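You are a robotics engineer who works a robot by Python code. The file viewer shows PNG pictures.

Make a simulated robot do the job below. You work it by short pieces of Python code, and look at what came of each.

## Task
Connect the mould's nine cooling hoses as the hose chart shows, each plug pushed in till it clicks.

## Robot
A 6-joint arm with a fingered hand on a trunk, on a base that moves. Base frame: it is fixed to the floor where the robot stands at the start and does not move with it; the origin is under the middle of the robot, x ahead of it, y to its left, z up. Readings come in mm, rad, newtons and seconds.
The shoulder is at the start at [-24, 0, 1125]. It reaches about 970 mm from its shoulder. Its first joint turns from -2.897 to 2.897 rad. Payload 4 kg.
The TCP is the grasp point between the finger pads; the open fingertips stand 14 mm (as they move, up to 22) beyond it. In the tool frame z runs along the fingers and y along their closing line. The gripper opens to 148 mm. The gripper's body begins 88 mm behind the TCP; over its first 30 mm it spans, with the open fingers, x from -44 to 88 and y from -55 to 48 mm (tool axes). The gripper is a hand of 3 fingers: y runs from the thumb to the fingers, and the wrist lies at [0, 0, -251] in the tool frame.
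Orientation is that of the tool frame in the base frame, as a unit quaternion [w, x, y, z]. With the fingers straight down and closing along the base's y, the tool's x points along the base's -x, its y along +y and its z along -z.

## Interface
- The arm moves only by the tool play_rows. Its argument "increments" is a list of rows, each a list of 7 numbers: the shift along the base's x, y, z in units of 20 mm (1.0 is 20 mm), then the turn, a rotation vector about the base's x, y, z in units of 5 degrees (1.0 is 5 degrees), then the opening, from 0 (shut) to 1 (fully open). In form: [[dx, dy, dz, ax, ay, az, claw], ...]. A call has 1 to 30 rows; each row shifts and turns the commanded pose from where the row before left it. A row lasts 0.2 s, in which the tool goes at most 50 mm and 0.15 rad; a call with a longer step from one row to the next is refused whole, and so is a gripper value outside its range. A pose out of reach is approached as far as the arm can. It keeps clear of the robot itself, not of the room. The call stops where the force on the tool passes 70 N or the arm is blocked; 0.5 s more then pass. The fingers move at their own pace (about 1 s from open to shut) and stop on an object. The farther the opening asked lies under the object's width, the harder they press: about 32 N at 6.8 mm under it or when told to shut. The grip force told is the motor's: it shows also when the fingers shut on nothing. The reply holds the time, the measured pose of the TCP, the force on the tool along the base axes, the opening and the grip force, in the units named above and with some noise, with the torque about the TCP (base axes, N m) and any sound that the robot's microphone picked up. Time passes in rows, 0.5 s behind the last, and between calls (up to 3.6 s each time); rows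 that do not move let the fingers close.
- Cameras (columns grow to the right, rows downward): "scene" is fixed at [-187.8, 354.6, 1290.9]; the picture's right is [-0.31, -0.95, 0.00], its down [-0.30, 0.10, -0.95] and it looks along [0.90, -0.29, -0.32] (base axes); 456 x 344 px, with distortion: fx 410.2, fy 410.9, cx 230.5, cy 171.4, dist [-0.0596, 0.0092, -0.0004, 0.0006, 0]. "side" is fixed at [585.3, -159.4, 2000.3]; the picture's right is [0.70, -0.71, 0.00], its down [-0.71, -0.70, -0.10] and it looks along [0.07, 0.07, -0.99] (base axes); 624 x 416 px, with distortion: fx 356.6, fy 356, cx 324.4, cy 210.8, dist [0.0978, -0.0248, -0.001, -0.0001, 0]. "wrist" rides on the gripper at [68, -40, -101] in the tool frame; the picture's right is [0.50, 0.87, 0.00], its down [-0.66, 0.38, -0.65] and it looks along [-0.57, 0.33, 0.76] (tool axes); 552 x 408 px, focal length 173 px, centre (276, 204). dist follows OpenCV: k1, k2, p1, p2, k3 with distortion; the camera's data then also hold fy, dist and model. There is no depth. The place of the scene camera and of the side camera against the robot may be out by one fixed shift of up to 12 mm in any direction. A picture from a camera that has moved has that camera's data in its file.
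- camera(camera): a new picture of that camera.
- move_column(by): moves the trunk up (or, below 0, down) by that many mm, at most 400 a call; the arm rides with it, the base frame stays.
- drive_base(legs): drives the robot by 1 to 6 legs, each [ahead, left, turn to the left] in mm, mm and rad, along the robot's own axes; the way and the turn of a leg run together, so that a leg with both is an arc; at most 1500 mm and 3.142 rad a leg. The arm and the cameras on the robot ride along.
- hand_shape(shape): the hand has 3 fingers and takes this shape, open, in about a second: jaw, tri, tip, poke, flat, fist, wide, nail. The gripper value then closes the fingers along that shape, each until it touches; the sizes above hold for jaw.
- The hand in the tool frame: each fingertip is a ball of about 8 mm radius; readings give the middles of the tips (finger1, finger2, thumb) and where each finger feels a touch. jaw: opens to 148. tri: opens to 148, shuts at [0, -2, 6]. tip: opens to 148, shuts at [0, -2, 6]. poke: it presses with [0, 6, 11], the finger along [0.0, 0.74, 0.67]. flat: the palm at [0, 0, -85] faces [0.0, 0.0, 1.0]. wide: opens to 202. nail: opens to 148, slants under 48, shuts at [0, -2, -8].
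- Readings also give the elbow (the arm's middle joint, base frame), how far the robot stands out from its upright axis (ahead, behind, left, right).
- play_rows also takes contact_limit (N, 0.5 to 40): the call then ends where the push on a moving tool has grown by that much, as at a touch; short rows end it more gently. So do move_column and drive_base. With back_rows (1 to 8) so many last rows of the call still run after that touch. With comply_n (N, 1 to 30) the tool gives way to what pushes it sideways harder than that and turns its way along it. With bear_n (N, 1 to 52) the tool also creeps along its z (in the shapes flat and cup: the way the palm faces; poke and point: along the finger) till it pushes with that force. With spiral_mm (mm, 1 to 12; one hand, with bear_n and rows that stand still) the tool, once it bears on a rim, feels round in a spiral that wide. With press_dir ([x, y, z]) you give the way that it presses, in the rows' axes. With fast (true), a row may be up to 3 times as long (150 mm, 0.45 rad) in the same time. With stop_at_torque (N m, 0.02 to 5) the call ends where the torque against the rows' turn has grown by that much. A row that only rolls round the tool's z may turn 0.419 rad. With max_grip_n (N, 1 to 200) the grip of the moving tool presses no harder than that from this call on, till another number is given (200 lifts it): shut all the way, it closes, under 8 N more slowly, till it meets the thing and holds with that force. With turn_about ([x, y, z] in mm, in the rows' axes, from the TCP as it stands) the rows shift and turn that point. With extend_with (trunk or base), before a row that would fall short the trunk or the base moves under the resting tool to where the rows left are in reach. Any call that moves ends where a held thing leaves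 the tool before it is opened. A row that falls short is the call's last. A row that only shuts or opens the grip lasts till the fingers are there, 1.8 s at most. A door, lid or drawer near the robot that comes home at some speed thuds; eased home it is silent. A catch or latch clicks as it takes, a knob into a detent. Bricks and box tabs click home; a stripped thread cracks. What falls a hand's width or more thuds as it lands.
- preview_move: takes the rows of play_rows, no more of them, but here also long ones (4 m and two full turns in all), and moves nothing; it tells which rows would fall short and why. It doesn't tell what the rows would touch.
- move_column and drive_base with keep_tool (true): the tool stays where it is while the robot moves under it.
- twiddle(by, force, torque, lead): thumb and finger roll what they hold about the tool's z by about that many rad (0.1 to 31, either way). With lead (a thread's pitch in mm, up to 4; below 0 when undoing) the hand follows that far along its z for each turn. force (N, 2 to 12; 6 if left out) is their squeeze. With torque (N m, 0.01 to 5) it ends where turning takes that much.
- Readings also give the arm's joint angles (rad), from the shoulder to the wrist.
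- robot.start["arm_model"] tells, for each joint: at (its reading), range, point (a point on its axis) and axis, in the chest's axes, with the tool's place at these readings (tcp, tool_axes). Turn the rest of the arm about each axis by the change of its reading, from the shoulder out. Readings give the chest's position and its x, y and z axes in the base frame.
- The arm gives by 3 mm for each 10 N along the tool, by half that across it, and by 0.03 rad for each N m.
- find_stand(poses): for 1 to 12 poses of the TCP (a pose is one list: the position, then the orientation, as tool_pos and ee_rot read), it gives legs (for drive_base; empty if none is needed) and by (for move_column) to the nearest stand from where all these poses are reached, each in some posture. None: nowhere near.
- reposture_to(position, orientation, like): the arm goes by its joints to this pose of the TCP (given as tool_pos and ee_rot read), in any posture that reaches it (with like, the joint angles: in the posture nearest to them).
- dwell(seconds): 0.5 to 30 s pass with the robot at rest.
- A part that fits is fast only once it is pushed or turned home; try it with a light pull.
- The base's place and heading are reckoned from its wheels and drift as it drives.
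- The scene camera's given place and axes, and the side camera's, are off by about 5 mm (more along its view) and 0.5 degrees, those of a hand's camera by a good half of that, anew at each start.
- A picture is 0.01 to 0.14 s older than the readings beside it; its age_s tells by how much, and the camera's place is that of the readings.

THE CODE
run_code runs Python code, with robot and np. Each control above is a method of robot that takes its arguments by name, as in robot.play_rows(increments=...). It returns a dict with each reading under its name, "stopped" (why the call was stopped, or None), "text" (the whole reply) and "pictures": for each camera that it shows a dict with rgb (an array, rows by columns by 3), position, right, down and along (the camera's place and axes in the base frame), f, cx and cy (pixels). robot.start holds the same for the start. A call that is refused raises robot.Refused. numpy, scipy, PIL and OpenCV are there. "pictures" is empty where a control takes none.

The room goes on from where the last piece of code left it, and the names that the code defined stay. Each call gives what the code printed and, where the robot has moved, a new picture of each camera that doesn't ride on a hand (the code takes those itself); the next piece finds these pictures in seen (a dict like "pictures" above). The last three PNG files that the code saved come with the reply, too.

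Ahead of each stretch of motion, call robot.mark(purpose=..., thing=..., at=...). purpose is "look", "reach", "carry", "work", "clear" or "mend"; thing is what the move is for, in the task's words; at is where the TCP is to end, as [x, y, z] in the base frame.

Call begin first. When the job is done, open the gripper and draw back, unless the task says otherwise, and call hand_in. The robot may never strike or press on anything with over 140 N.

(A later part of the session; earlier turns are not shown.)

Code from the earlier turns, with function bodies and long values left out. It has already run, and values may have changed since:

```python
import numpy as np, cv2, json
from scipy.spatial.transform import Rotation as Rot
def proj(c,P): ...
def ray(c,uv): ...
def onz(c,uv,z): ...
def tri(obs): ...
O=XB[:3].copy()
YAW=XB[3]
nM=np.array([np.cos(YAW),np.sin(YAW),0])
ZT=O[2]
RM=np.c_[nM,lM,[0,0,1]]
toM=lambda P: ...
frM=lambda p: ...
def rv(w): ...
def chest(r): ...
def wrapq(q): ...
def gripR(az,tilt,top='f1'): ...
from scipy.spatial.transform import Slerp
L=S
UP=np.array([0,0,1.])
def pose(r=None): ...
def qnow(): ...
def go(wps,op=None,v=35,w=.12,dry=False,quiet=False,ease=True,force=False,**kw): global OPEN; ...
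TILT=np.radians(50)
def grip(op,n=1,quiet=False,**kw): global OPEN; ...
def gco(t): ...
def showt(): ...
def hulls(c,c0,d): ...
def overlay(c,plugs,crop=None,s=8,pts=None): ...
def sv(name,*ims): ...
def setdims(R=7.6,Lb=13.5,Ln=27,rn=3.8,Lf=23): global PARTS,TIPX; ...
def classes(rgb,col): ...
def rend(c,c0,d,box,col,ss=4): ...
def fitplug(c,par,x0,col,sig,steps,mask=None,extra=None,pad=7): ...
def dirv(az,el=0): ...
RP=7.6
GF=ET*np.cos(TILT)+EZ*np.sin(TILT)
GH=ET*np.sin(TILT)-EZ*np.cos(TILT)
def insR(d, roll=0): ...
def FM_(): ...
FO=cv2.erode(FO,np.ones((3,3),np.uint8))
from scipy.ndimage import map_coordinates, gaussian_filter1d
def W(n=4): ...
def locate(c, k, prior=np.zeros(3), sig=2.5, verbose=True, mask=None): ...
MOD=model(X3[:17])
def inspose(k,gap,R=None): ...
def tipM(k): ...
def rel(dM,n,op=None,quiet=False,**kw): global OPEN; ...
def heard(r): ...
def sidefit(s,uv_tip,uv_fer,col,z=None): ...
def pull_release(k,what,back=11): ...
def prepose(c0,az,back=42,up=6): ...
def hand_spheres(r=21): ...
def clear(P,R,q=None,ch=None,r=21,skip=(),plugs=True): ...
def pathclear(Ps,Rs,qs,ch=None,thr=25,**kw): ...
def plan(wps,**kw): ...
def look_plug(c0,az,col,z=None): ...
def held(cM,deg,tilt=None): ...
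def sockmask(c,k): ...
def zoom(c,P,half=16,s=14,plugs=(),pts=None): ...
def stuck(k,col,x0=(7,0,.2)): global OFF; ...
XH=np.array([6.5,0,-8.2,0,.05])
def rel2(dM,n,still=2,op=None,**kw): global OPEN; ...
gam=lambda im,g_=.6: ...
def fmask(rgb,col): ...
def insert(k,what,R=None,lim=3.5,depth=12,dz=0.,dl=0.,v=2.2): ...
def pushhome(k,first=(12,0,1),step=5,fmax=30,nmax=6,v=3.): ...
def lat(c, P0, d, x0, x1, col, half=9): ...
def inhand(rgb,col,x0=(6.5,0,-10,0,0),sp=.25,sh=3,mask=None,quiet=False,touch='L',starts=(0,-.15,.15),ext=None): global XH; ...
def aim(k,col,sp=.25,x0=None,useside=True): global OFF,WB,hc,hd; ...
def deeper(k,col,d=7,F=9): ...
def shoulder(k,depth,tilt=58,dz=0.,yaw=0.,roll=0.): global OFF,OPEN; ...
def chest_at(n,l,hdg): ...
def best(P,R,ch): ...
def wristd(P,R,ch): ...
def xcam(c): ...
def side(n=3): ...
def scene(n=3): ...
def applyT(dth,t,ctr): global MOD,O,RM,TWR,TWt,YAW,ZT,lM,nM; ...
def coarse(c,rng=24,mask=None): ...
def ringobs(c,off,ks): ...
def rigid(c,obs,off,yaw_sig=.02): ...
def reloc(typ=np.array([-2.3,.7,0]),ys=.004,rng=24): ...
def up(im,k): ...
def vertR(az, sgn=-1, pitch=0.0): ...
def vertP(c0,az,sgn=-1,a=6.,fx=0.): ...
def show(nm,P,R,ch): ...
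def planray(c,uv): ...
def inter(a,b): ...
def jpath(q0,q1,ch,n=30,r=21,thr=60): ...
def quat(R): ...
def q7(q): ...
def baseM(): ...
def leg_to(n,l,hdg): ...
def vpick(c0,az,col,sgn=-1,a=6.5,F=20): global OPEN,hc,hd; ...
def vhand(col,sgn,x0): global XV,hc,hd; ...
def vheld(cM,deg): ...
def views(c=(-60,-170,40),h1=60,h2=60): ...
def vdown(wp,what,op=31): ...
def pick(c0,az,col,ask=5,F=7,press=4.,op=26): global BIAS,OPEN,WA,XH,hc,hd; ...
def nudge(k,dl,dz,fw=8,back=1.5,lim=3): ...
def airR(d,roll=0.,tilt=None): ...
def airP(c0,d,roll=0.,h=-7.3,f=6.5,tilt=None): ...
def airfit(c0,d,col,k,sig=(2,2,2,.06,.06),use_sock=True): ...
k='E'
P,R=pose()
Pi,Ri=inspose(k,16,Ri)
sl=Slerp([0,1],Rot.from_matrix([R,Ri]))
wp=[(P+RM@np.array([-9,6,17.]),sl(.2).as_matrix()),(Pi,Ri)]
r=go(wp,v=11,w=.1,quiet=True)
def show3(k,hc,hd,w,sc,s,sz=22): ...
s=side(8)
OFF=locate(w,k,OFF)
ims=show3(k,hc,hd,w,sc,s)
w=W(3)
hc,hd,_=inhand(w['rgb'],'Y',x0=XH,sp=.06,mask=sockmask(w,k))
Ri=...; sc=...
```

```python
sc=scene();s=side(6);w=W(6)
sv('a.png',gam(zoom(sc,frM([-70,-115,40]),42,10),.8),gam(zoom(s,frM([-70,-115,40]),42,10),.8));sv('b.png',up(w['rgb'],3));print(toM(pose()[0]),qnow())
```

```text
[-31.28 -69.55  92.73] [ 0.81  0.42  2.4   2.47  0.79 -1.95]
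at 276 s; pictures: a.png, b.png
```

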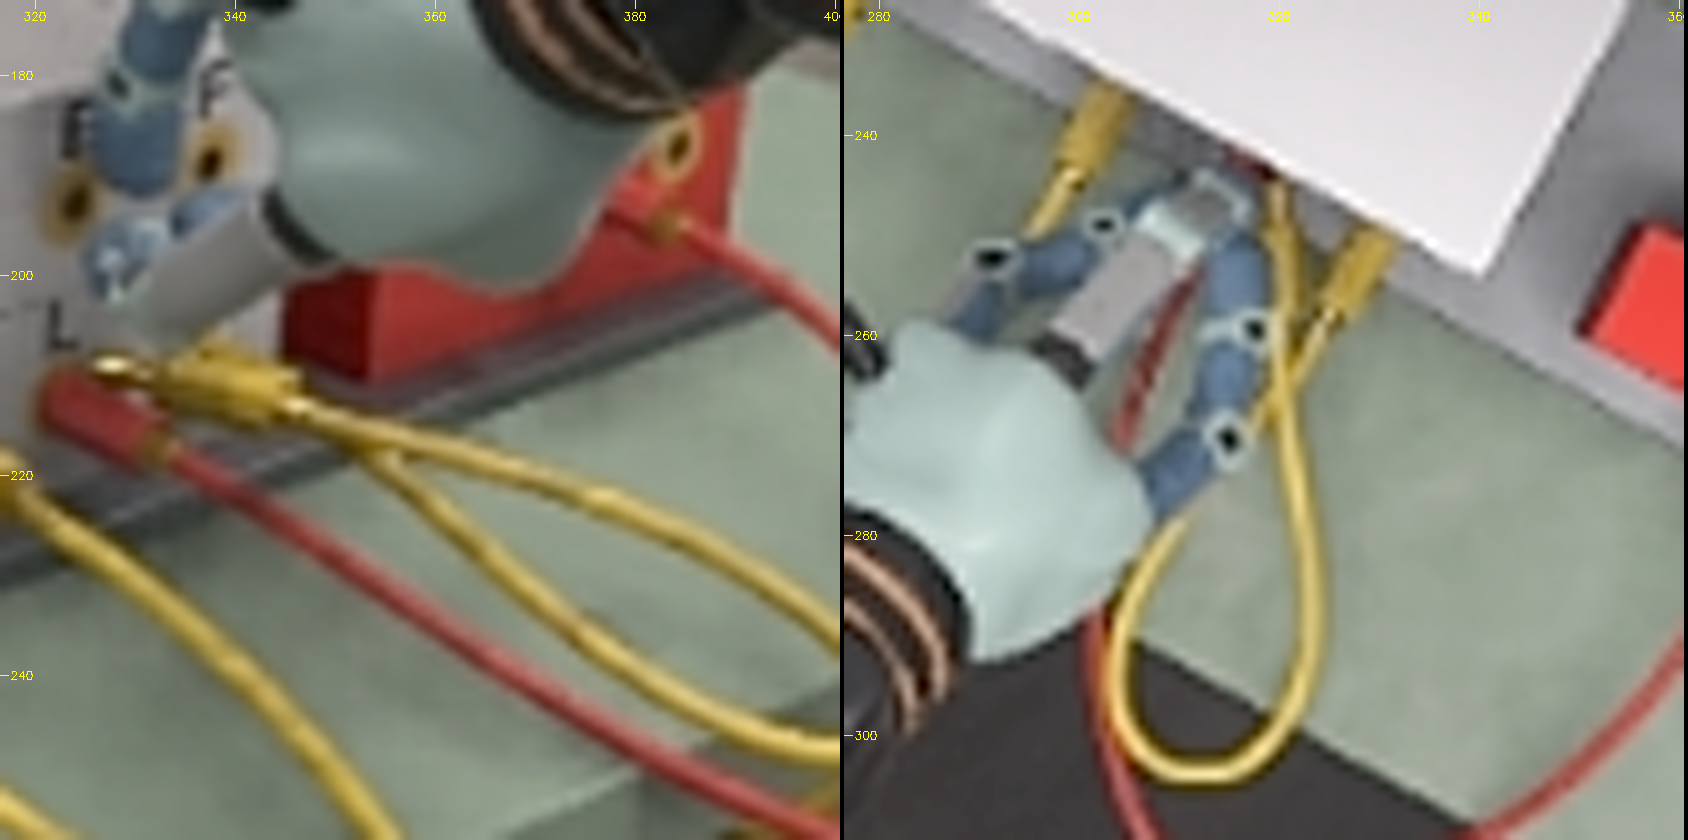

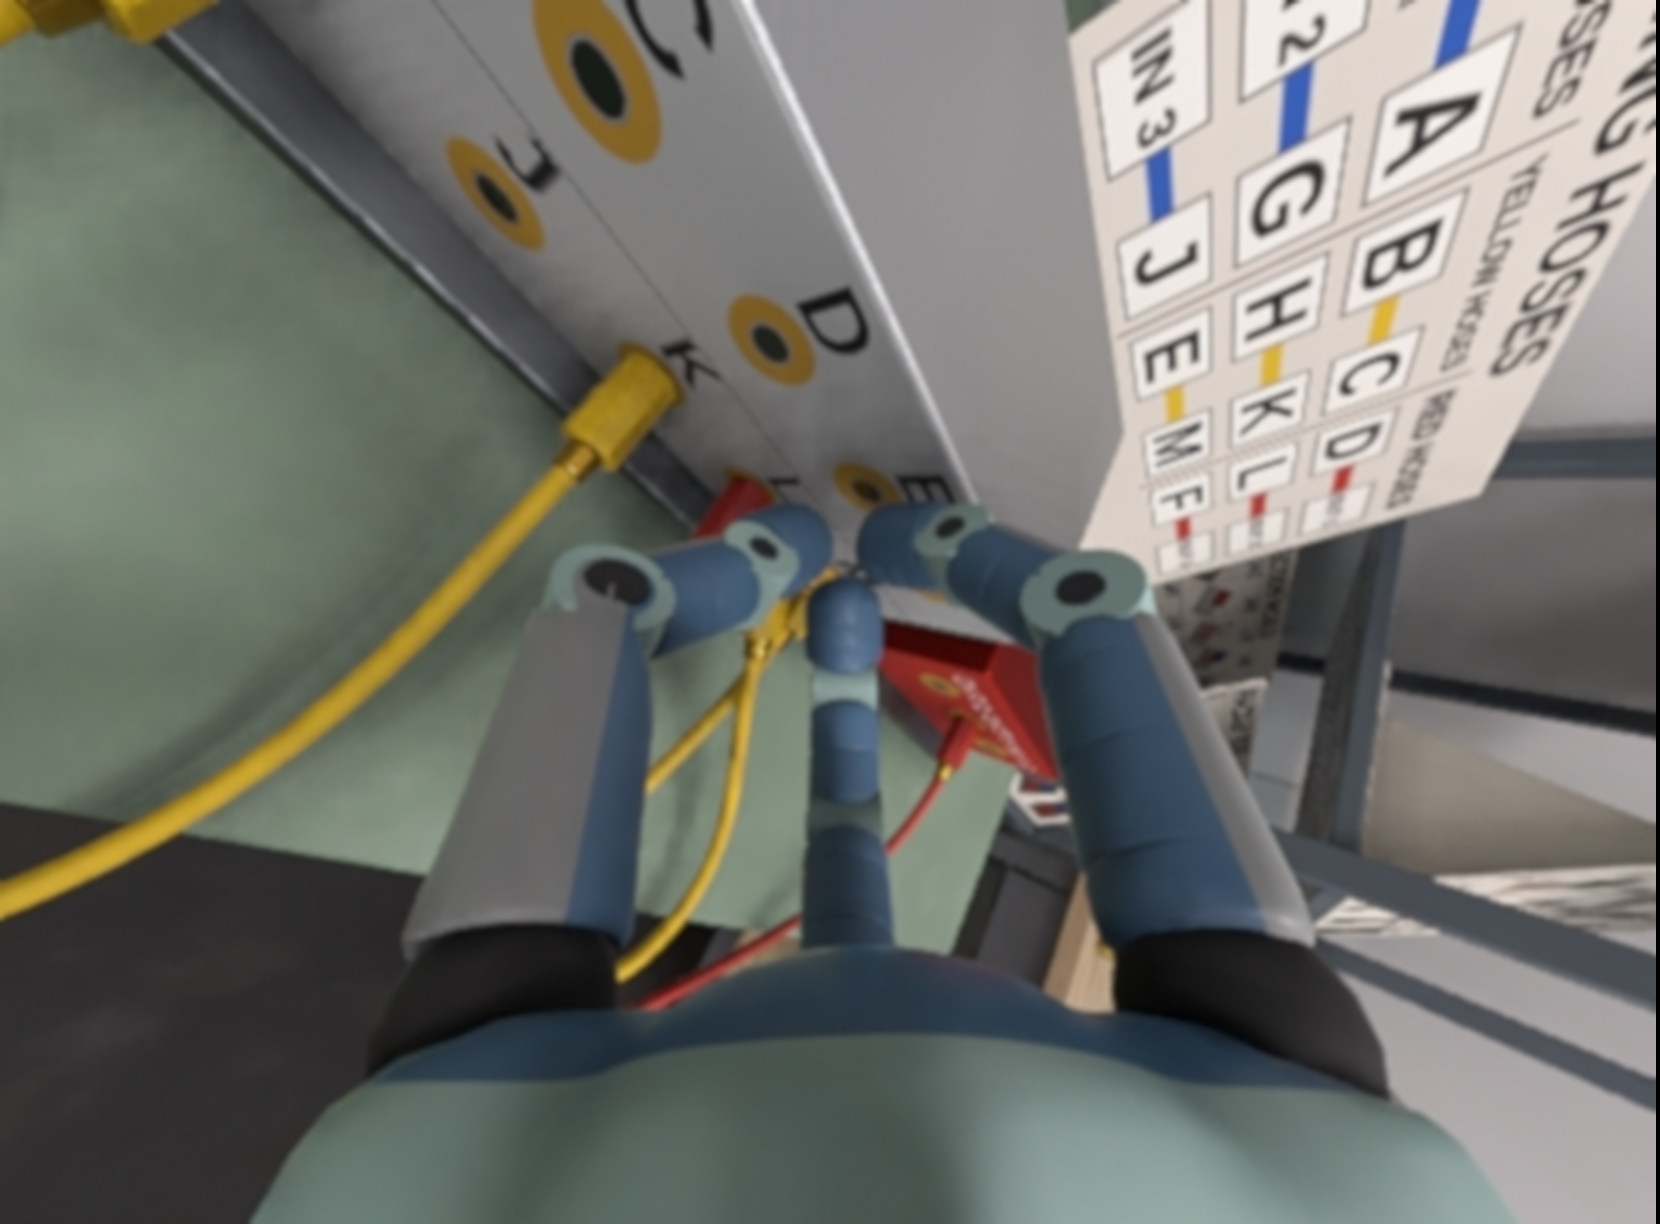

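```python
from scipy.interpolate import splprep,splev
from scipy.spatial import cKDTree
def colmap(rgb,col):
    f=rgb.astype(np.float32);R_,G_,B_=f[...,0],f[...,1],f[...,2]
    return {'Y':(R_+G_)/2-B_-1.2*np.abs(R_-G_-20),'R':R_-(G_+B_)/2,'B':B_-R_}[col]
def refine(c,pts,col,n=40,hw=2.5):
    m=colmap(c['rgb'],col);tck,_=splprep(np.array(pts,float).T,s=0,k=min(3,len(pts)-1));u=np.linspace(0,1,n)
    p=np.array(splev(u,tck)).T;t=np.array(splev(u,tck,der=1)).T;t/=np.linalg.norm(t,axis=1)[:,None];nn=t[:,::-1]*[1,-1];a=np.linspace(-hw,hw,21);out=[]
    for pi,ni in zip(p,nn):
        v=map_coordinates(m,(pi+np.outer(a,ni)).T[::-1],order=1);v=np.clip(v-(v.min()+.35*(v.max()-v.min())),0,None);out.append(pi+ni*(a@v)/max(v.sum(),1e-6))
    tck,_=splprep(np.array(out).T,s=n*.04);return np.array(splev(np.linspace(0,1,300),tck)).T
def trace(s,ps,sc,pc,col,zr=(-40,120)):
    A=refine(s,ps,col);B=cKDTree(refine(sc,pc,col));out=[]
    for uv in A[::15]:
        zs=np.arange(zr[0],zr[1],.25);v=ray(s,uv);Pz=s['position']+np.outer((ZT+zs-s['position'][2])/v[2],v);dd=B.query(proj(sc,Pz))[0]
        if dd.min()<.3:out.append(toM(Pz[dd.argmin()]))
    return np.array(out)
HF=trace(s,[(321.3,265),(323,273),(323.7,282),(323,292),(320.5,299)],sc,[(348,213.7),(358,216.3),(368,219.5),(380,223.7),(392,230),(400,236),(408,244)],'Y');print(HF)
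HM=trace(s,[(324.5,259.5),(320,267),(314,274),(308,281),(304.5,289),(304.3,297)],sc,[(342,212),(350,216),(356,220.5),(364,228),(374,235.5),(386,242.5),(400,247)],'Y');print(HM)
A=tri([(sc,(326,208.7)),(s,(319.7,244.6))]);C_=tri([(sc,(347,213.2)),(s,(321.2,262))]);print(toM(A[0]),A[1],toM(C_[0]),C_[1])
```

```text
[[ -57.83 -110.62   36.  ]
 [ -62.01 -113.47   35.25]
 [ -66.16 -116.49   34.5 ]
 [ -70.28 -119.64   33.75]
 [ -74.4  -122.91   32.75]
 [ -78.52 -126.24   31.75]
 [ -82.66 -129.59   30.75]
 [ -86.82 -132.95   29.75]
 [ -91.02 -136.26   28.75]
 [ -95.3  -139.5    27.5 ]
 [ -99.63 -142.63   26.25]
 [-104.05 -145.61   25.  ]
 [-108.57 -148.41   23.5 ]
 [-113.18 -150.99   22.25]
 [-117.92 -153.31   20.75]
 [-122.82 -155.36   19.  ]
 [-127.84 -157.07   17.5 ]
 [-133.07 -158.43   15.5 ]
 [-138.44 -159.38   13.75]
 [-144.02 -159.9    11.75]]
[[ -36.61 -110.14   35.  ]
 [ -43.42 -110.48   34.25]
 [ -50.23 -111.12   32.5 ]
 [ -57.02 -111.84   30.5 ]
 [ -63.8  -112.41   28.  ]
 [ -70.54 -112.59   25.75]
 [ -77.23 -112.17   24.  ]
 [ -83.87 -111.21   22.5 ]
 [ -90.49 -109.83   21.25]
 [ -97.09 -108.18   20.25]
 [-103.73 -106.39   19.25]
 [-110.38 -104.59   18.5 ]
 [-117.09 -102.96   17.5 ]
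 [-123.81 -101.68   16.5 ]
 [-130.52 -100.94   15.5 ]
 [-137.29 -100.92   13.75]
 [-143.98 -101.79   12.25]
 [-150.63 -103.63   10.25]
 [-157.07 -106.43    8.5 ]
 [-163.27 -110.15    6.75]]
[ -2.94 -77.79  41.59] [array([0.4, 0. ]), array([-0.1, -0.3])] [ -45.42 -105.92   38.7 ] [array([1.4, 0.1]), array([-0.2, -1. ])]
at 276 s; pictures: none, as the robot has not moved
```

```python
OFF=RM@np.array([-2.6,.3,1.])
Hp=frM([-83,-129.9,30.7])+OFF;Rh=gripR(YAW+np.radians(35),np.radians(70));Pg=Hp-Rh@np.array([0,0,5.])
P,R=pose();sl=Slerp([0,1],Rot.from_matrix([R,Rh]))
wp=[(P+RM@np.array([-28,-22,0.]),sl(.4).as_matrix()),(Pg+26*UP,Rh)]
b=plan(wp,v=16,w=.13,r=18);print({k_:(round(v[0],1),v[1]) for k_,v in clear(Pg,Rh,r=18).items() if v[0]<25});show('g',Pg,Rh,chest(L))
def hoseclear(P,R,H,r=18):
    s_=hand_spheres(r);C_=(P+s_[:,:3]@R.T-O)@RM;d=np.linalg.norm(C_[:,None]-H[None],axis=2)-s_[:,3:4]-3.3;i=np.unravel_index(d.argmin(),d.shape);return round(d.min(),1),int(i[0]),H[i[1]]
print(hoseclear(Pg-OFF,Rh,HM),hoseclear(Pg-OFF,Rh,HF))
robot.mark(purpose='mend',thing='yellow hose E-M, slipped plug',at=list(map(float,Pg)))
r=go(wp,op=21/148,v=16,w=.13,quiet=True)
w=W(6);o=locate(w,'E',OFF);print(o@RM)
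sv('a.png',overlay(w,[],(170,110,350,290),5,proj(w,[frM(h)+o for h in np.vstack([HF,HM])])))
```

```text
rows 9 ikerr 0.0001 margin 0.17 maxstep 0.20 minJ6 0.79 qend [ 1.22  0.92  1.76  1.32  1.43 -1.71]
clear {'mould': (7.3, 'sph1', 'row0')}
{'table': (np.float64(10.2), 13)}
g d 524 [([1.22, 0.98, 1.74, 1.33, 1.42, -1.74], np.float64(0.58)), ([1.22, 0.98, 1.74, -1.81, -1.42, 1.4], np.float64(0.58))]
(np.float64(-2.2), 20, array([ -90.49, -109.83,   21.25])) (np.float64(3.8), 0, array([ -74.4 , -122.91,   32.75]))
rings [('C', [1.1, 1.3], np.float64(10.14), 36), ('D', [0.6, 1.3], np.float64(10.15), 48), ('E', [0.1, 1.3], np.float64(10.13), 48), ('F', [-0.3, 1.2], np.float64(10.08), 30), ('J', [1.1, 0.7], np.float64(10.19), 48)] off M [-4.57 -0.45  1.7 ] res 0.2 dP [ 0.74 -0.32  0.75]
[-4.57 -0.45  1.7 ]
at 278 s; pictures: scene, side, a.png
```

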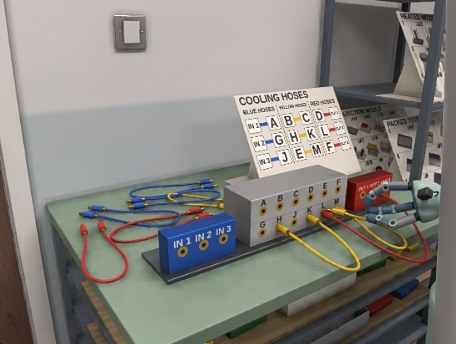

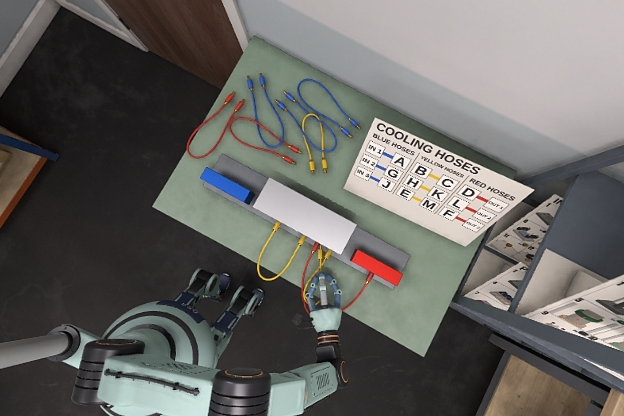

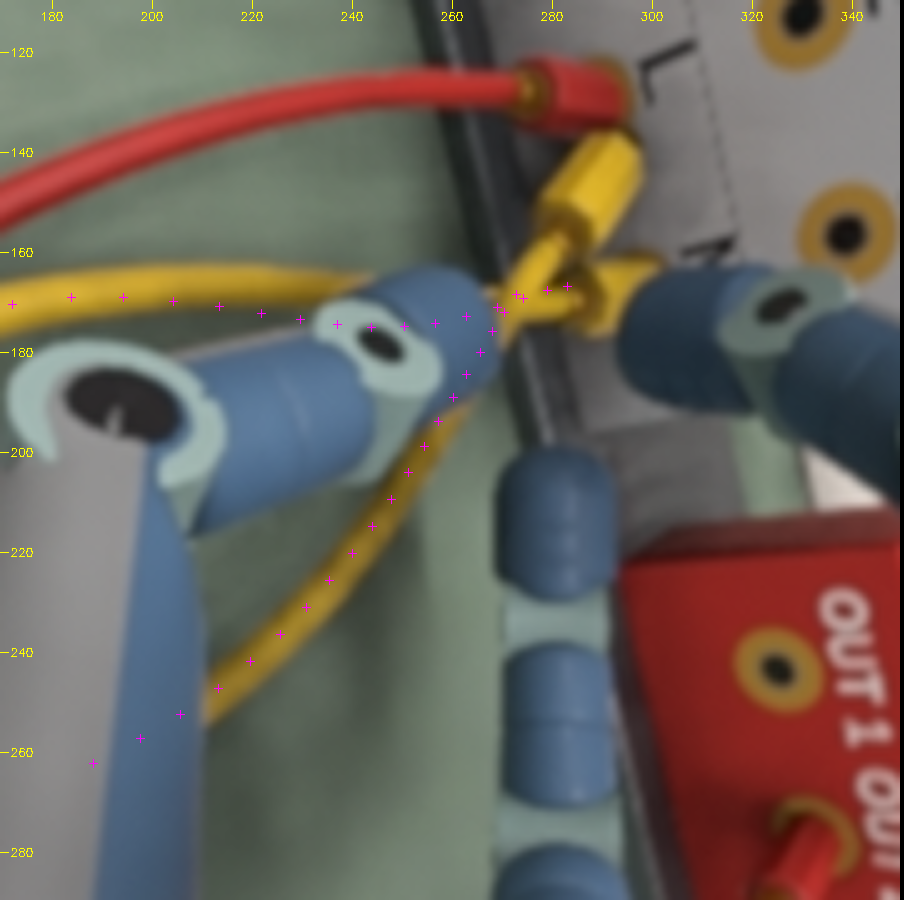

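```python
OFF=o;Hp=frM([-82.7,-129.9,31.2])+OFF;Pg=Hp-Rh@np.array([0,0,5.])
r=go([(Pg,Rh)],v=8,quiet=True);print(FM_());showt()
r=grip(0,3,quiet=True,max_grip_n=8);print(r['gripper_force'],r['grip_width'],FM_());showt()
w=W(3);sc=scene();s=side(3)
sv('a.png',overlay(w,[],(220,110,340,250),5),gam(zoom(sc,frM([-55,-115,40]),28,11),.8),gam(zoom(s,frM([-55,-115,40]),28,11),.8))
```

```text
[-0.24 -1.18  0.  ]
tips(f,s,h) [[16.2, -0.4, 10.3], [-0.6, 15.2, -11.6], [-1.3, -16.5, -10.9]] touch []
7.6 0.0 [-0.13 -0.11  0.16]
tips(f,s,h) [[10.7, -0.8, 1.7], [3.2, 10.9, -8.9], [3.9, -7.0, -7.2]] touch []
at 281 s; pictures: scene, side, a.png
```

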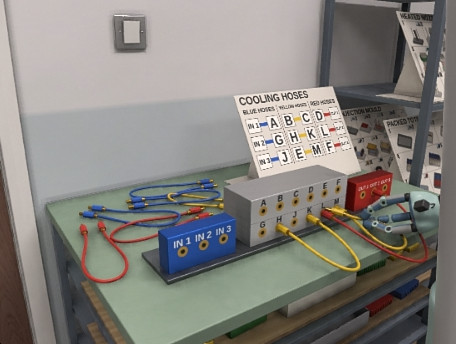

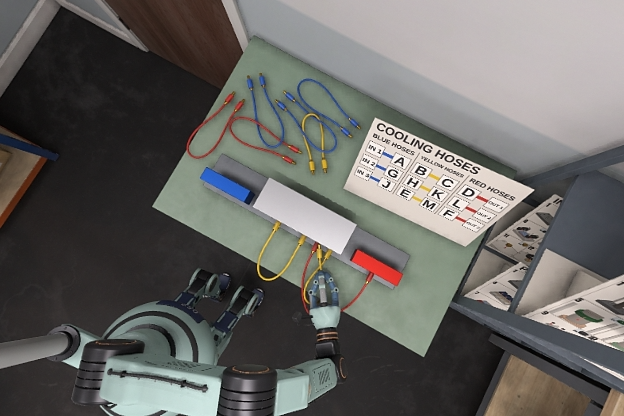

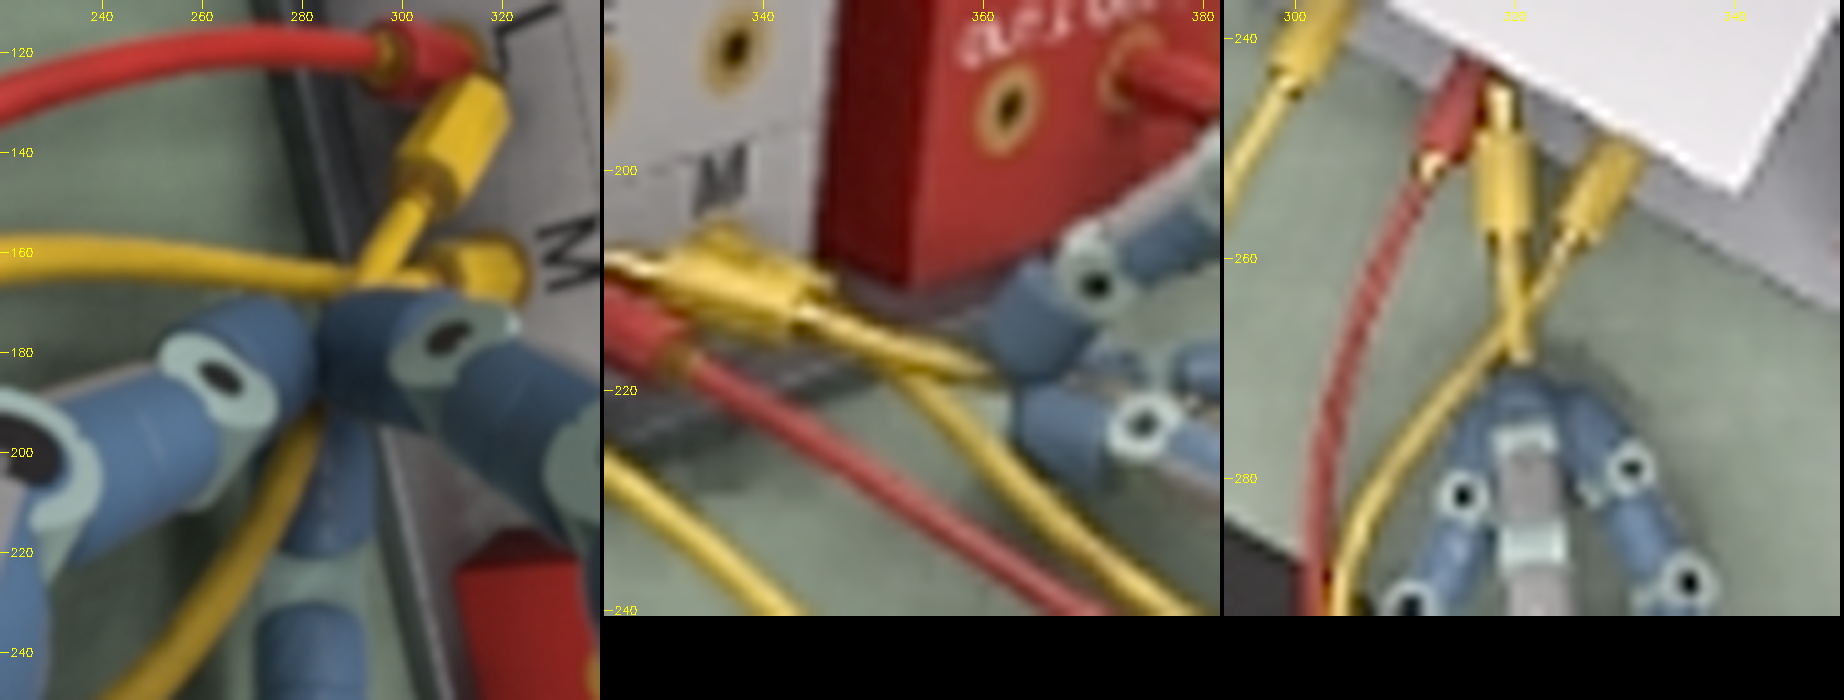

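```python
P,R=pose()
r=go([(P+RM@np.array([-3,-2,12.]),R),(P+RM@np.array([-19,-17,17.]),R)],v=8,quiet=True);print(r['stopped']);showt()
def look3(c=(-45,-112,42),h=24,z=12,pl=(),o=None):
    w=W(4);sc=scene();s=side(4);o=OFF if o is None else o
    sv('a.png',overlay(w,[(a+o,b) for a,b in pl],(235,110,345,220),5),gam(zoom(sc,frM(c),h,z,plugs=pl),.8),gam(zoom(s,frM(c),h,z,plugs=pl),.8));return w,sc,s
w,sc,s=look3()
```

```text
None
tips(f,s,h) [[10.7, -0.8, 1.7], [3.2, 9.8, -9.3], [3.9, -7.0, -7.2]] touch []
at 283 s; pictures: scene, side, a.png
```

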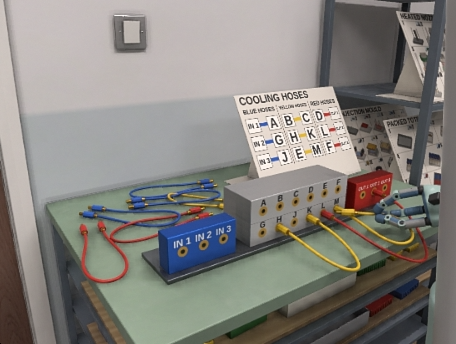

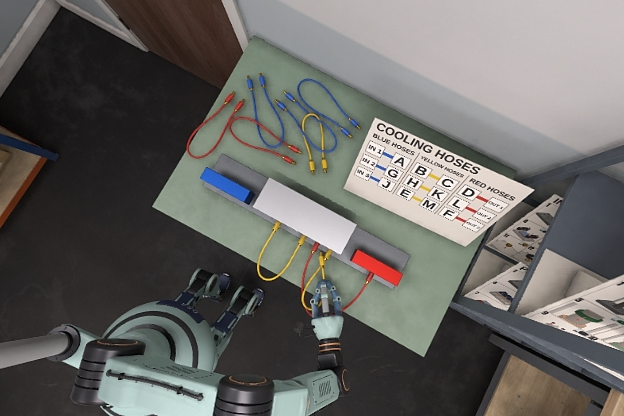

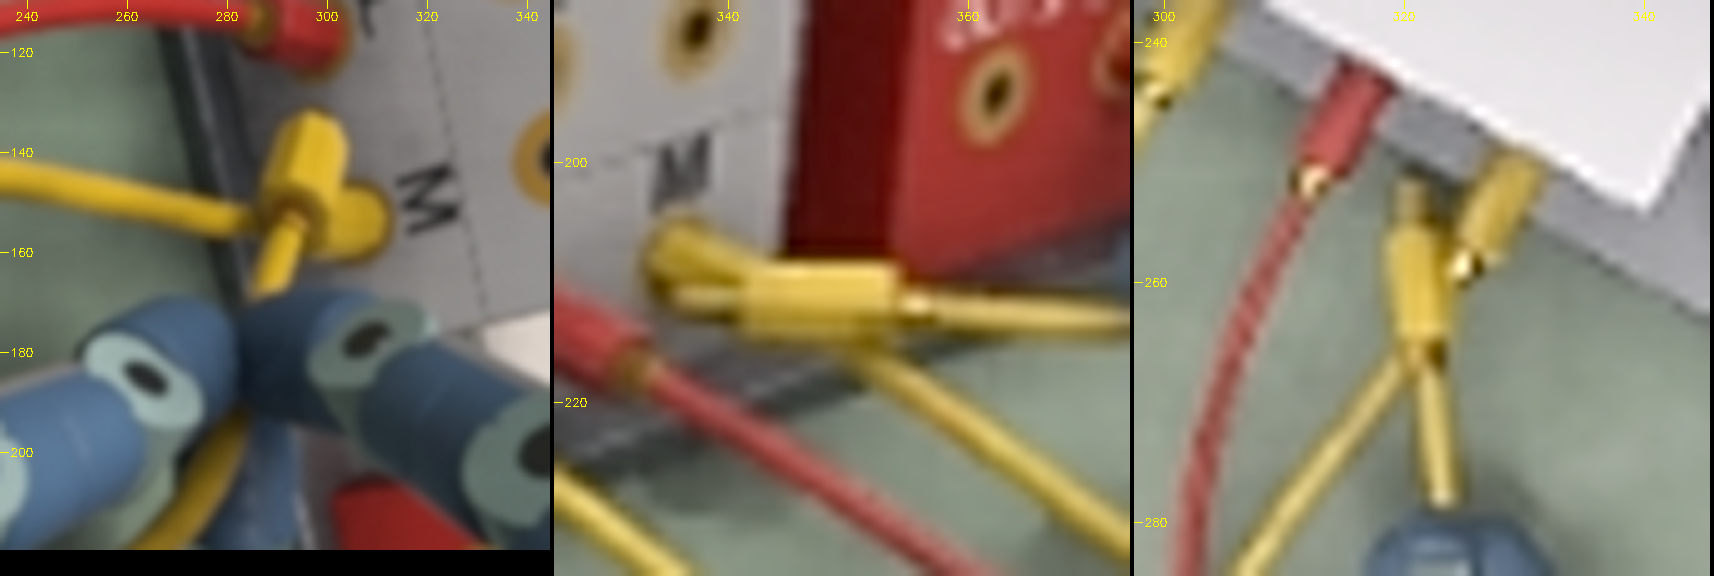

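```python
P,R=pose()
r=go([(P+RM@np.array([0,0,-13.]),R)],v=7,quiet=True);r=grip(27/148,1,quiet=True)
w,sc,s=look3(h=20,z=15)
```

```text
at 285 s; pictures: scene, side, a.png
```

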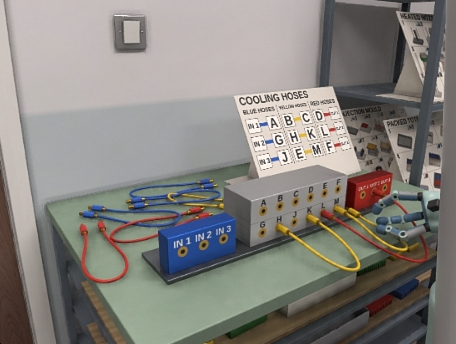

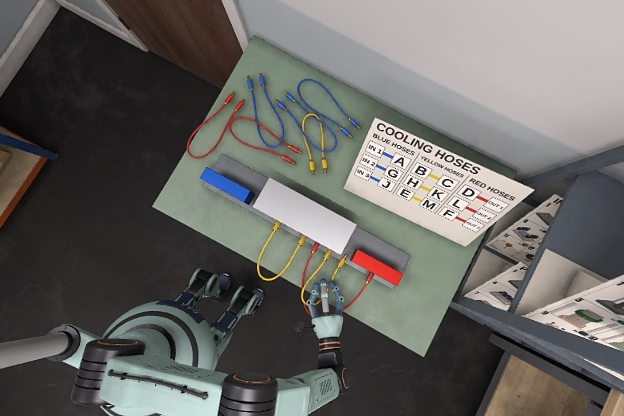

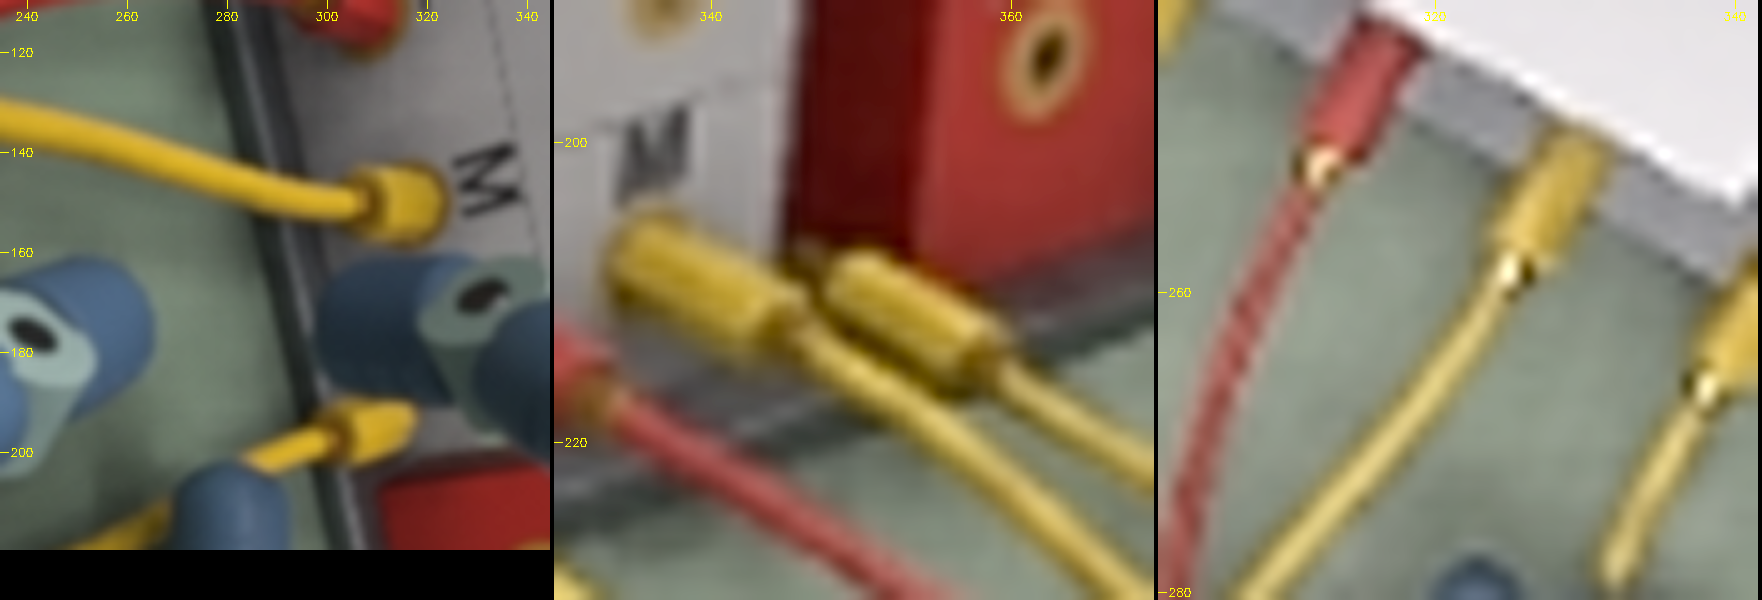

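```python
w,sc,s=look3(c=(-25,-160,16),h=18,z=17)
sv('b.png',gam(overlay(w,[],(275,170,335,220),12),.8))
```

```text
at 285 s; pictures: a.png, b.png
```

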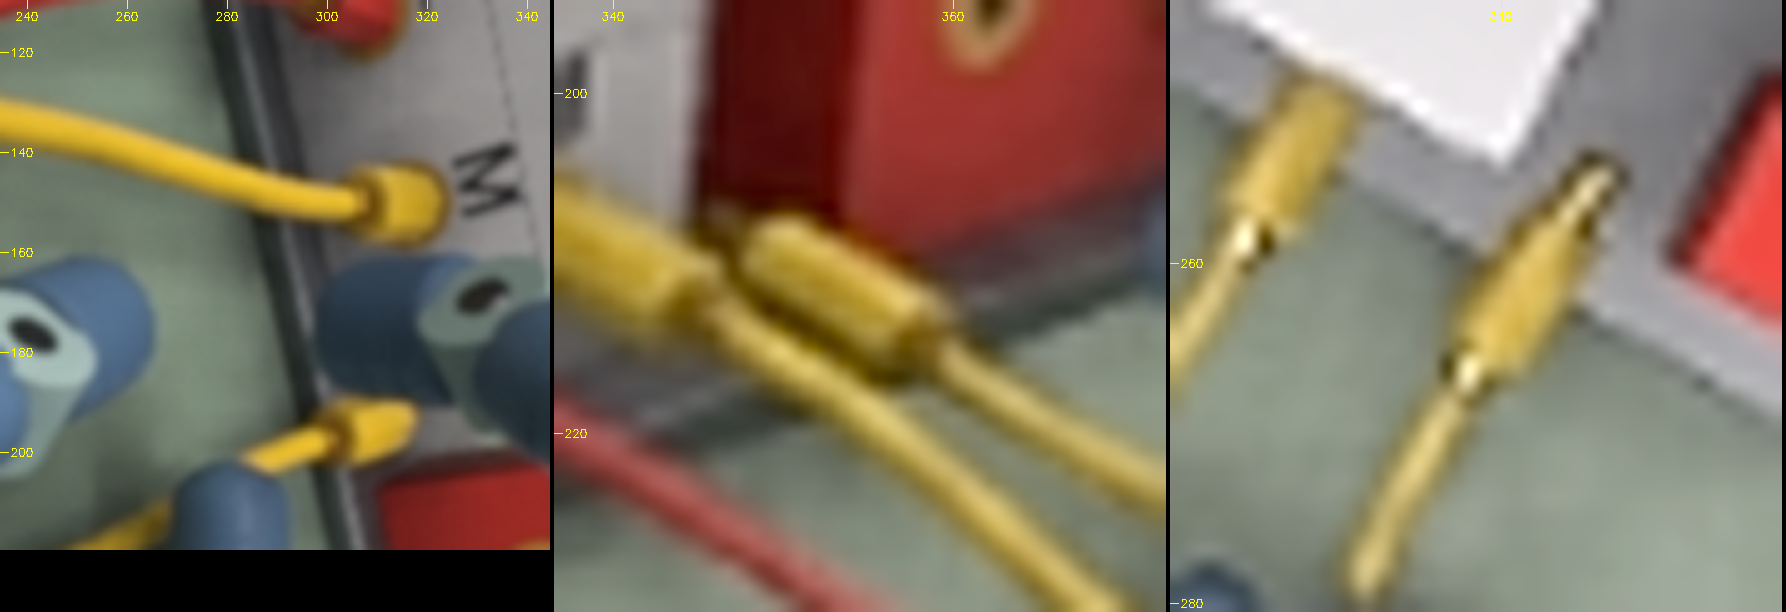

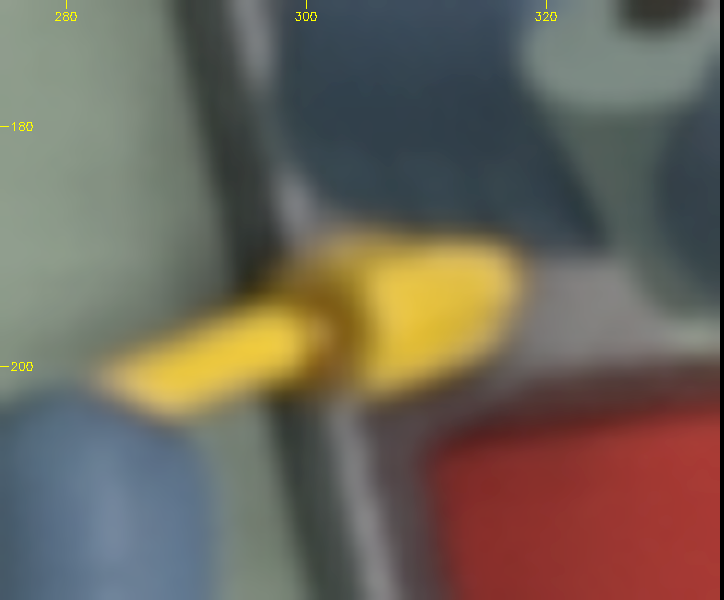

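```python
def multifit(cams,c0,d,col,sig=(3,3,3,.15,.15),masks=None,wts=None,edge=None):
    # one plug pose against several pictures
    par=lambda x:(np.array(x[:3]),dirv(x[3],x[4]))
    x=np.r_[c0,np.arctan2(d[1],d[0]),np.arcsin(d[2])];x0=x.copy();st=np.array([.4,.4,.4,.02,.02]);sig=np.array(sig,float)
    for outer in range(3):
        pre=[]
        for i,c in enumerate(cams):
            pad=6 if c['rgb'].shape[1]==552 else 3
            cc,dd=par(x);pts=np.vstack(list(hulls(c,cc,dd).values()));h,w_=c['rgb'].shape[:2]
            box=(max(0,int(pts[:,0].min())-pad),max(0,int(pts[:,1].min())-pad),min(w_,int(pts[:,0].max())+pad+1),min(h,int(pts[:,1].max())+pad+1))
            obs=classes(c['rgb'][box[1]:box[3],box[0]:box[2]],col);m=np.clip(sum(rend(c,cc,dd,box,col)),0,1)
            wt=cv2.dilate((m>.3).astype(np.uint8),cv2.getStructuringElement(2,(2*pad-1,2*pad-1))).astype(np.float32)
            Y,X=np.mgrid[box[1]:box[3],box[0]:box[2]];e0,e1=proj(c,[cc-dd*24,cc-dd*14]);ax=(e1-e0)/np.linalg.norm(e1-e0);wt*=((X-e0[0])*ax[0]+(Y-e0[1])*ax[1])>0
            if masks and masks[i] is not None:wt*=masks[i][box[1]:box[3],box[0]:box[2]]
            pre.append((c,box,obs,wt*(wts[i] if wts else 1)))
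        def f(x):
            cc,dd=par(x);rs=[((a-b)*wt).ravel()/.5 for c,box,obs,wt in pre for a,b in zip(rend(c,cc,dd,box,col),obs)]
            return np.concatenate(rs+[(x-x0)/sig]+([edge(cc,dd)] if edge else []))
        for it in range(4):
            r0=f(x);J=np.array([(f(x+e)-f(x-e))/(2*e.sum()) for e in np.diag(st)]).T;dx=-np.linalg.lstsq(J,r0,rcond=None)[0];x=x+dx
            if np.abs(dx/st).max()<.1:break
    print('multi fit',toM(x[:3]).round(1),np.degrees([wrapq(x[3]-YAW),x[4]]).round(1));return par(x)
s=side(8);sc=scene()
A=onz(s,(346.7,253.8),ZT+16);B=onz(s,(337.4,267.5),ZT+13);d=(A-B)/np.linalg.norm(A-B);c0=A-TIPX*d;print(toM(c0))
cE,dE=multifit([s,sc],c0,d,'Y');pl=[(cE,dE)]
w=W(4);o=locate(w,'E',OFF)
sv('a.png',gam(overlay(w,[(cE+o,dE)],(275,170,335,220),10),.8),gam(zoom(sc,cE,16,17,plugs=pl),.8),gam(zoom(s,cE,16,17,plugs=pl,pts=proj(s,[frM([-16,l,7.5]) for l in(-140,-150,-175,-185)])),.8))
```

```text
[ -15.45 -163.07   14.4 ]
multi fit [ -14.4 -162.5   16.6] [ 6.6 14.4]
rings [('D', [-0.7, 1.7], np.float64(10.01), 48), ('E', [-0.4, 1.7], np.float64(9.99), 48), ('F', [-0.2, 1.8], np.float64(9.97), 48), ('J', [-1.0, 1.9], np.float64(10.03), 48)] off M [-3.47 -0.07  1.63] res 0.5 dP [-0.14 -0.3   2.42]
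at 285 s; pictures: a.png
```

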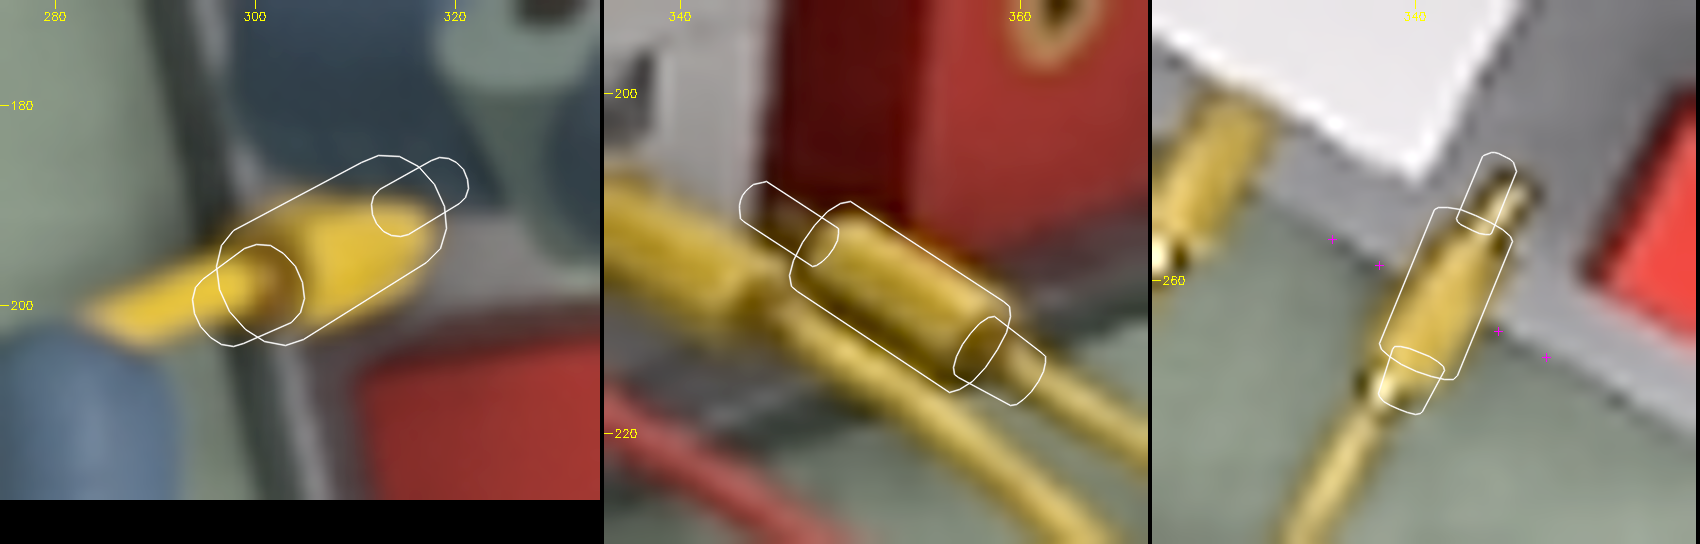

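```python
OFF=RM@np.array([-2.8,0,1.2]);cE=frM([-15.6,-163,15]);dE=dirv(YAW+np.radians(-4),np.radians(2))
Rg=gripR(YAW+np.radians(0),np.radians(51));Pg=cE+OFF-Rg@(GF*8+GH*-6);Pp=Pg-26*Rg[:,2]+10*UP
P,R=pose();sl=Slerp([0,1],Rot.from_matrix([R,Rg]))
wp=[(frM([-75,-156,52]),sl(.55).as_matrix()),(Pp,Rg)];b=plan(wp,v=14,w=.12);print({k_:(round(v[0],1),v[1]) for k_,v in clear(Pg-OFF,Rg,r=21).items() if v[0]<25})
r=go(wp,op=26/148,v=14,w=.12,quiet=True)
w=W(6);o=locate(w,'F',OFF)
def lipfit(w,c0,az,el,col,o):
    # plug resting on the plate's front edge
    def par(x):
        d=dirv(x[2],x[3]);c=np.array([x[0],x[1],0.]);n=(c-o-O)@nM;c[2]=ZT+o[2]+7.5+RP/np.cos(x[3])+(n+16.3)*np.tan(x[3]);return c,d
    x,e=fitplug(w,par,[(c0+o)[0],(c0+o)[1],az,el],col,[4,4,.15,.08],[.3,.3,.015,.015],FO);c,d=par(x)
    print('lip fit',toM(c-o).round(1),np.degrees([wrapq(x[2]-YAW),x[3]]).round(1),'e %.3f'%e);return c,d
cL,dL=lipfit(w,cE,YAW-.07,.04,'Y',o)
sv('a.png',gam(overlay(w,[(cL,dL)],(235,115,335,215),7,proj(w,[frM([-16,l,z])+o for l in(-130,-140,-150,-175,-185) for z in(0,7.5)])),.7))
```

```text
rows 8 ikerr 0.0000 margin 0.50 maxstep 0.10 minJ6 0.84 qend [ 1.06  0.66  2.07  1.88  0.84 -1.63]
clear {'mould': (24.7, 'sph3', 'row8'), 'red': (23.0, 'sph3', 'row8'), 'table': (13.3, 'sph23', 'row0'), 'plugM': (15.3, 'sph22', 'row8')}
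{'mould': (np.float64(9.2), 3), 'red': (np.float64(8.6), 3), 'plate': (np.float64(1.8), 20), 'table': (np.float64(1.1), 11), 'plugM': (np.float64(8.5), 24)}
rings [('F', [1.2, 2.1], np.float64(10.17), 48)] off M [-2.25  1.13  1.75] res 0.0 dP [-0.69 -1.47  0.77]
lip fit [ -13.7 -164.7   15.4] [-3.3  5.3] e 0.156
at 287 s; pictures: scene, side, a.png
```

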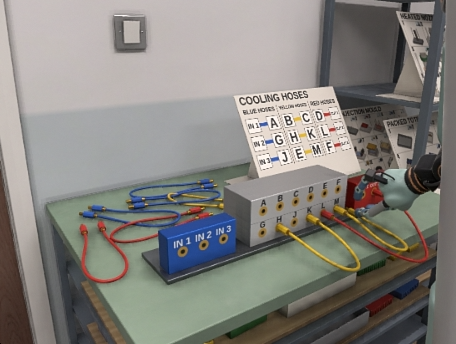

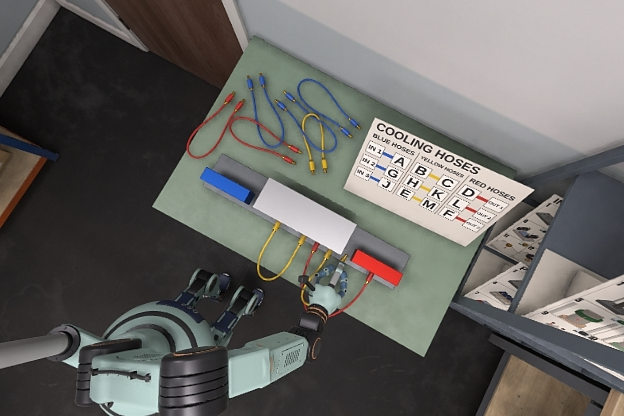

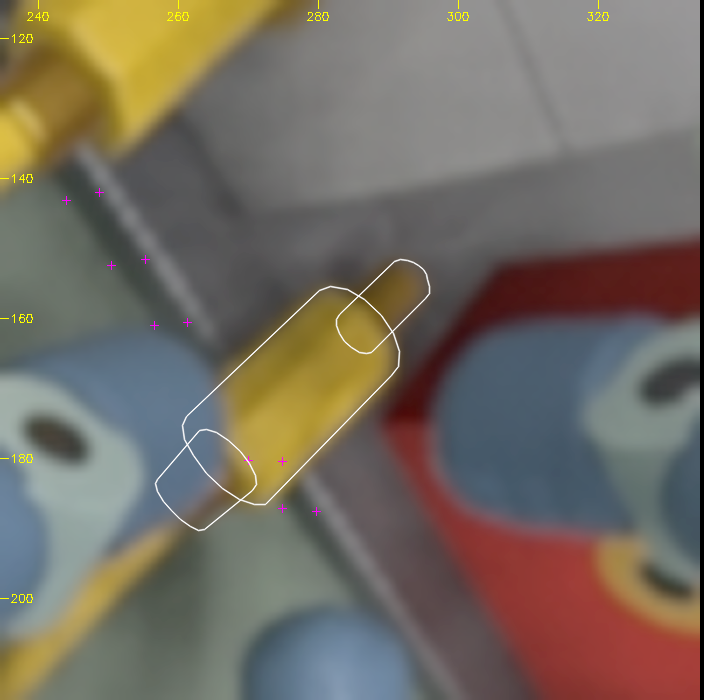

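```python
OFF=o;cP=frM([-14.5,-164,15.3])+OFF;Rg=gripR(YAW+np.radians(-2),np.radians(51));Pg=cP-Rg@(GF*5+GH*-10.6)
r=go([(Pg-4*Rg[:,2]+8*UP,Rg)],v=12,quiet=True)
r=go([(Pg+1.5*UP,Rg),(Pg-2*UP,Rg)],v=4,ease=False,contact_limit=3,quiet=True);print(((pose()[0]-Pg)@RM).round(1),FM_());showt()
r=grip(8/148,3,quiet=True,max_grip_n=3.5);print(r['gripper_force'],r['grip_width']);showt()
r=rel([-8,0,0],2,quiet=True);showt();r=grip(26/148,1,quiet=True)
w=W(6);o=locate(w,'F',OFF);cL,dL=lipfit(w,cP-OFF-7*nM,YAW-.06,.1,'Y',o);sc=scene();P,R=pose();print('in tool',gco((cL-P)@R),gco(dL@R))
sv('a.png',gam(overlay(w,[(cL,dL)],(235,125,335,225),7),.7),gam(zoom(sc,cL,16,17,plugs=[(cL-o,dL)]),.8))
```

```text
STOPPED stopped in row 4: the force on the tool changed by as much as was asked; the commanded pose now lies on the row's line, as far along as the tool got
[0.  0.6 1.7] [-1.18 -1.53  1.6 ]
tips(f,s,h) [[19.2, 0.4, 13.1], [-1.7, 18.5, -11.7], [-2.4, -18.4, -11.4]] touch []
3.7 12.2
tips(f,s,h) [[8.1, -0.1, 3.3], [0.9, 13.7, -8.5], [-0.2, -13.3, -9.7]] touch [[11.4, 0.4, -4.6], [1.2, 7.6, -10.1], [-0.1, -8.0, -10.3]]
tips(f,s,h) [[8.1, -0.1, 3.3], [0.9, 13.7, -8.5], [-0.2, -13.3, -9.7]] touch [[10.7, 0.1, -4.4], [1.1, 7.6, -11.0], [-0.4, -7.0, -10.2]]
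rings [('F', [0.5, 1.3], np.float64(10.46), 48)] off M [-2.54  0.57  1.47] res 0.0 dP [ 0.35 -0.67  2.36]
lip fit [ -20.5 -164.2   14.6] [-2.9  8.3] e 0.063
in tool [  4.19   1.19 -13.5 ] [0.99 0.01 0.12]
at 293 s; pictures: scene, side, a.png
```

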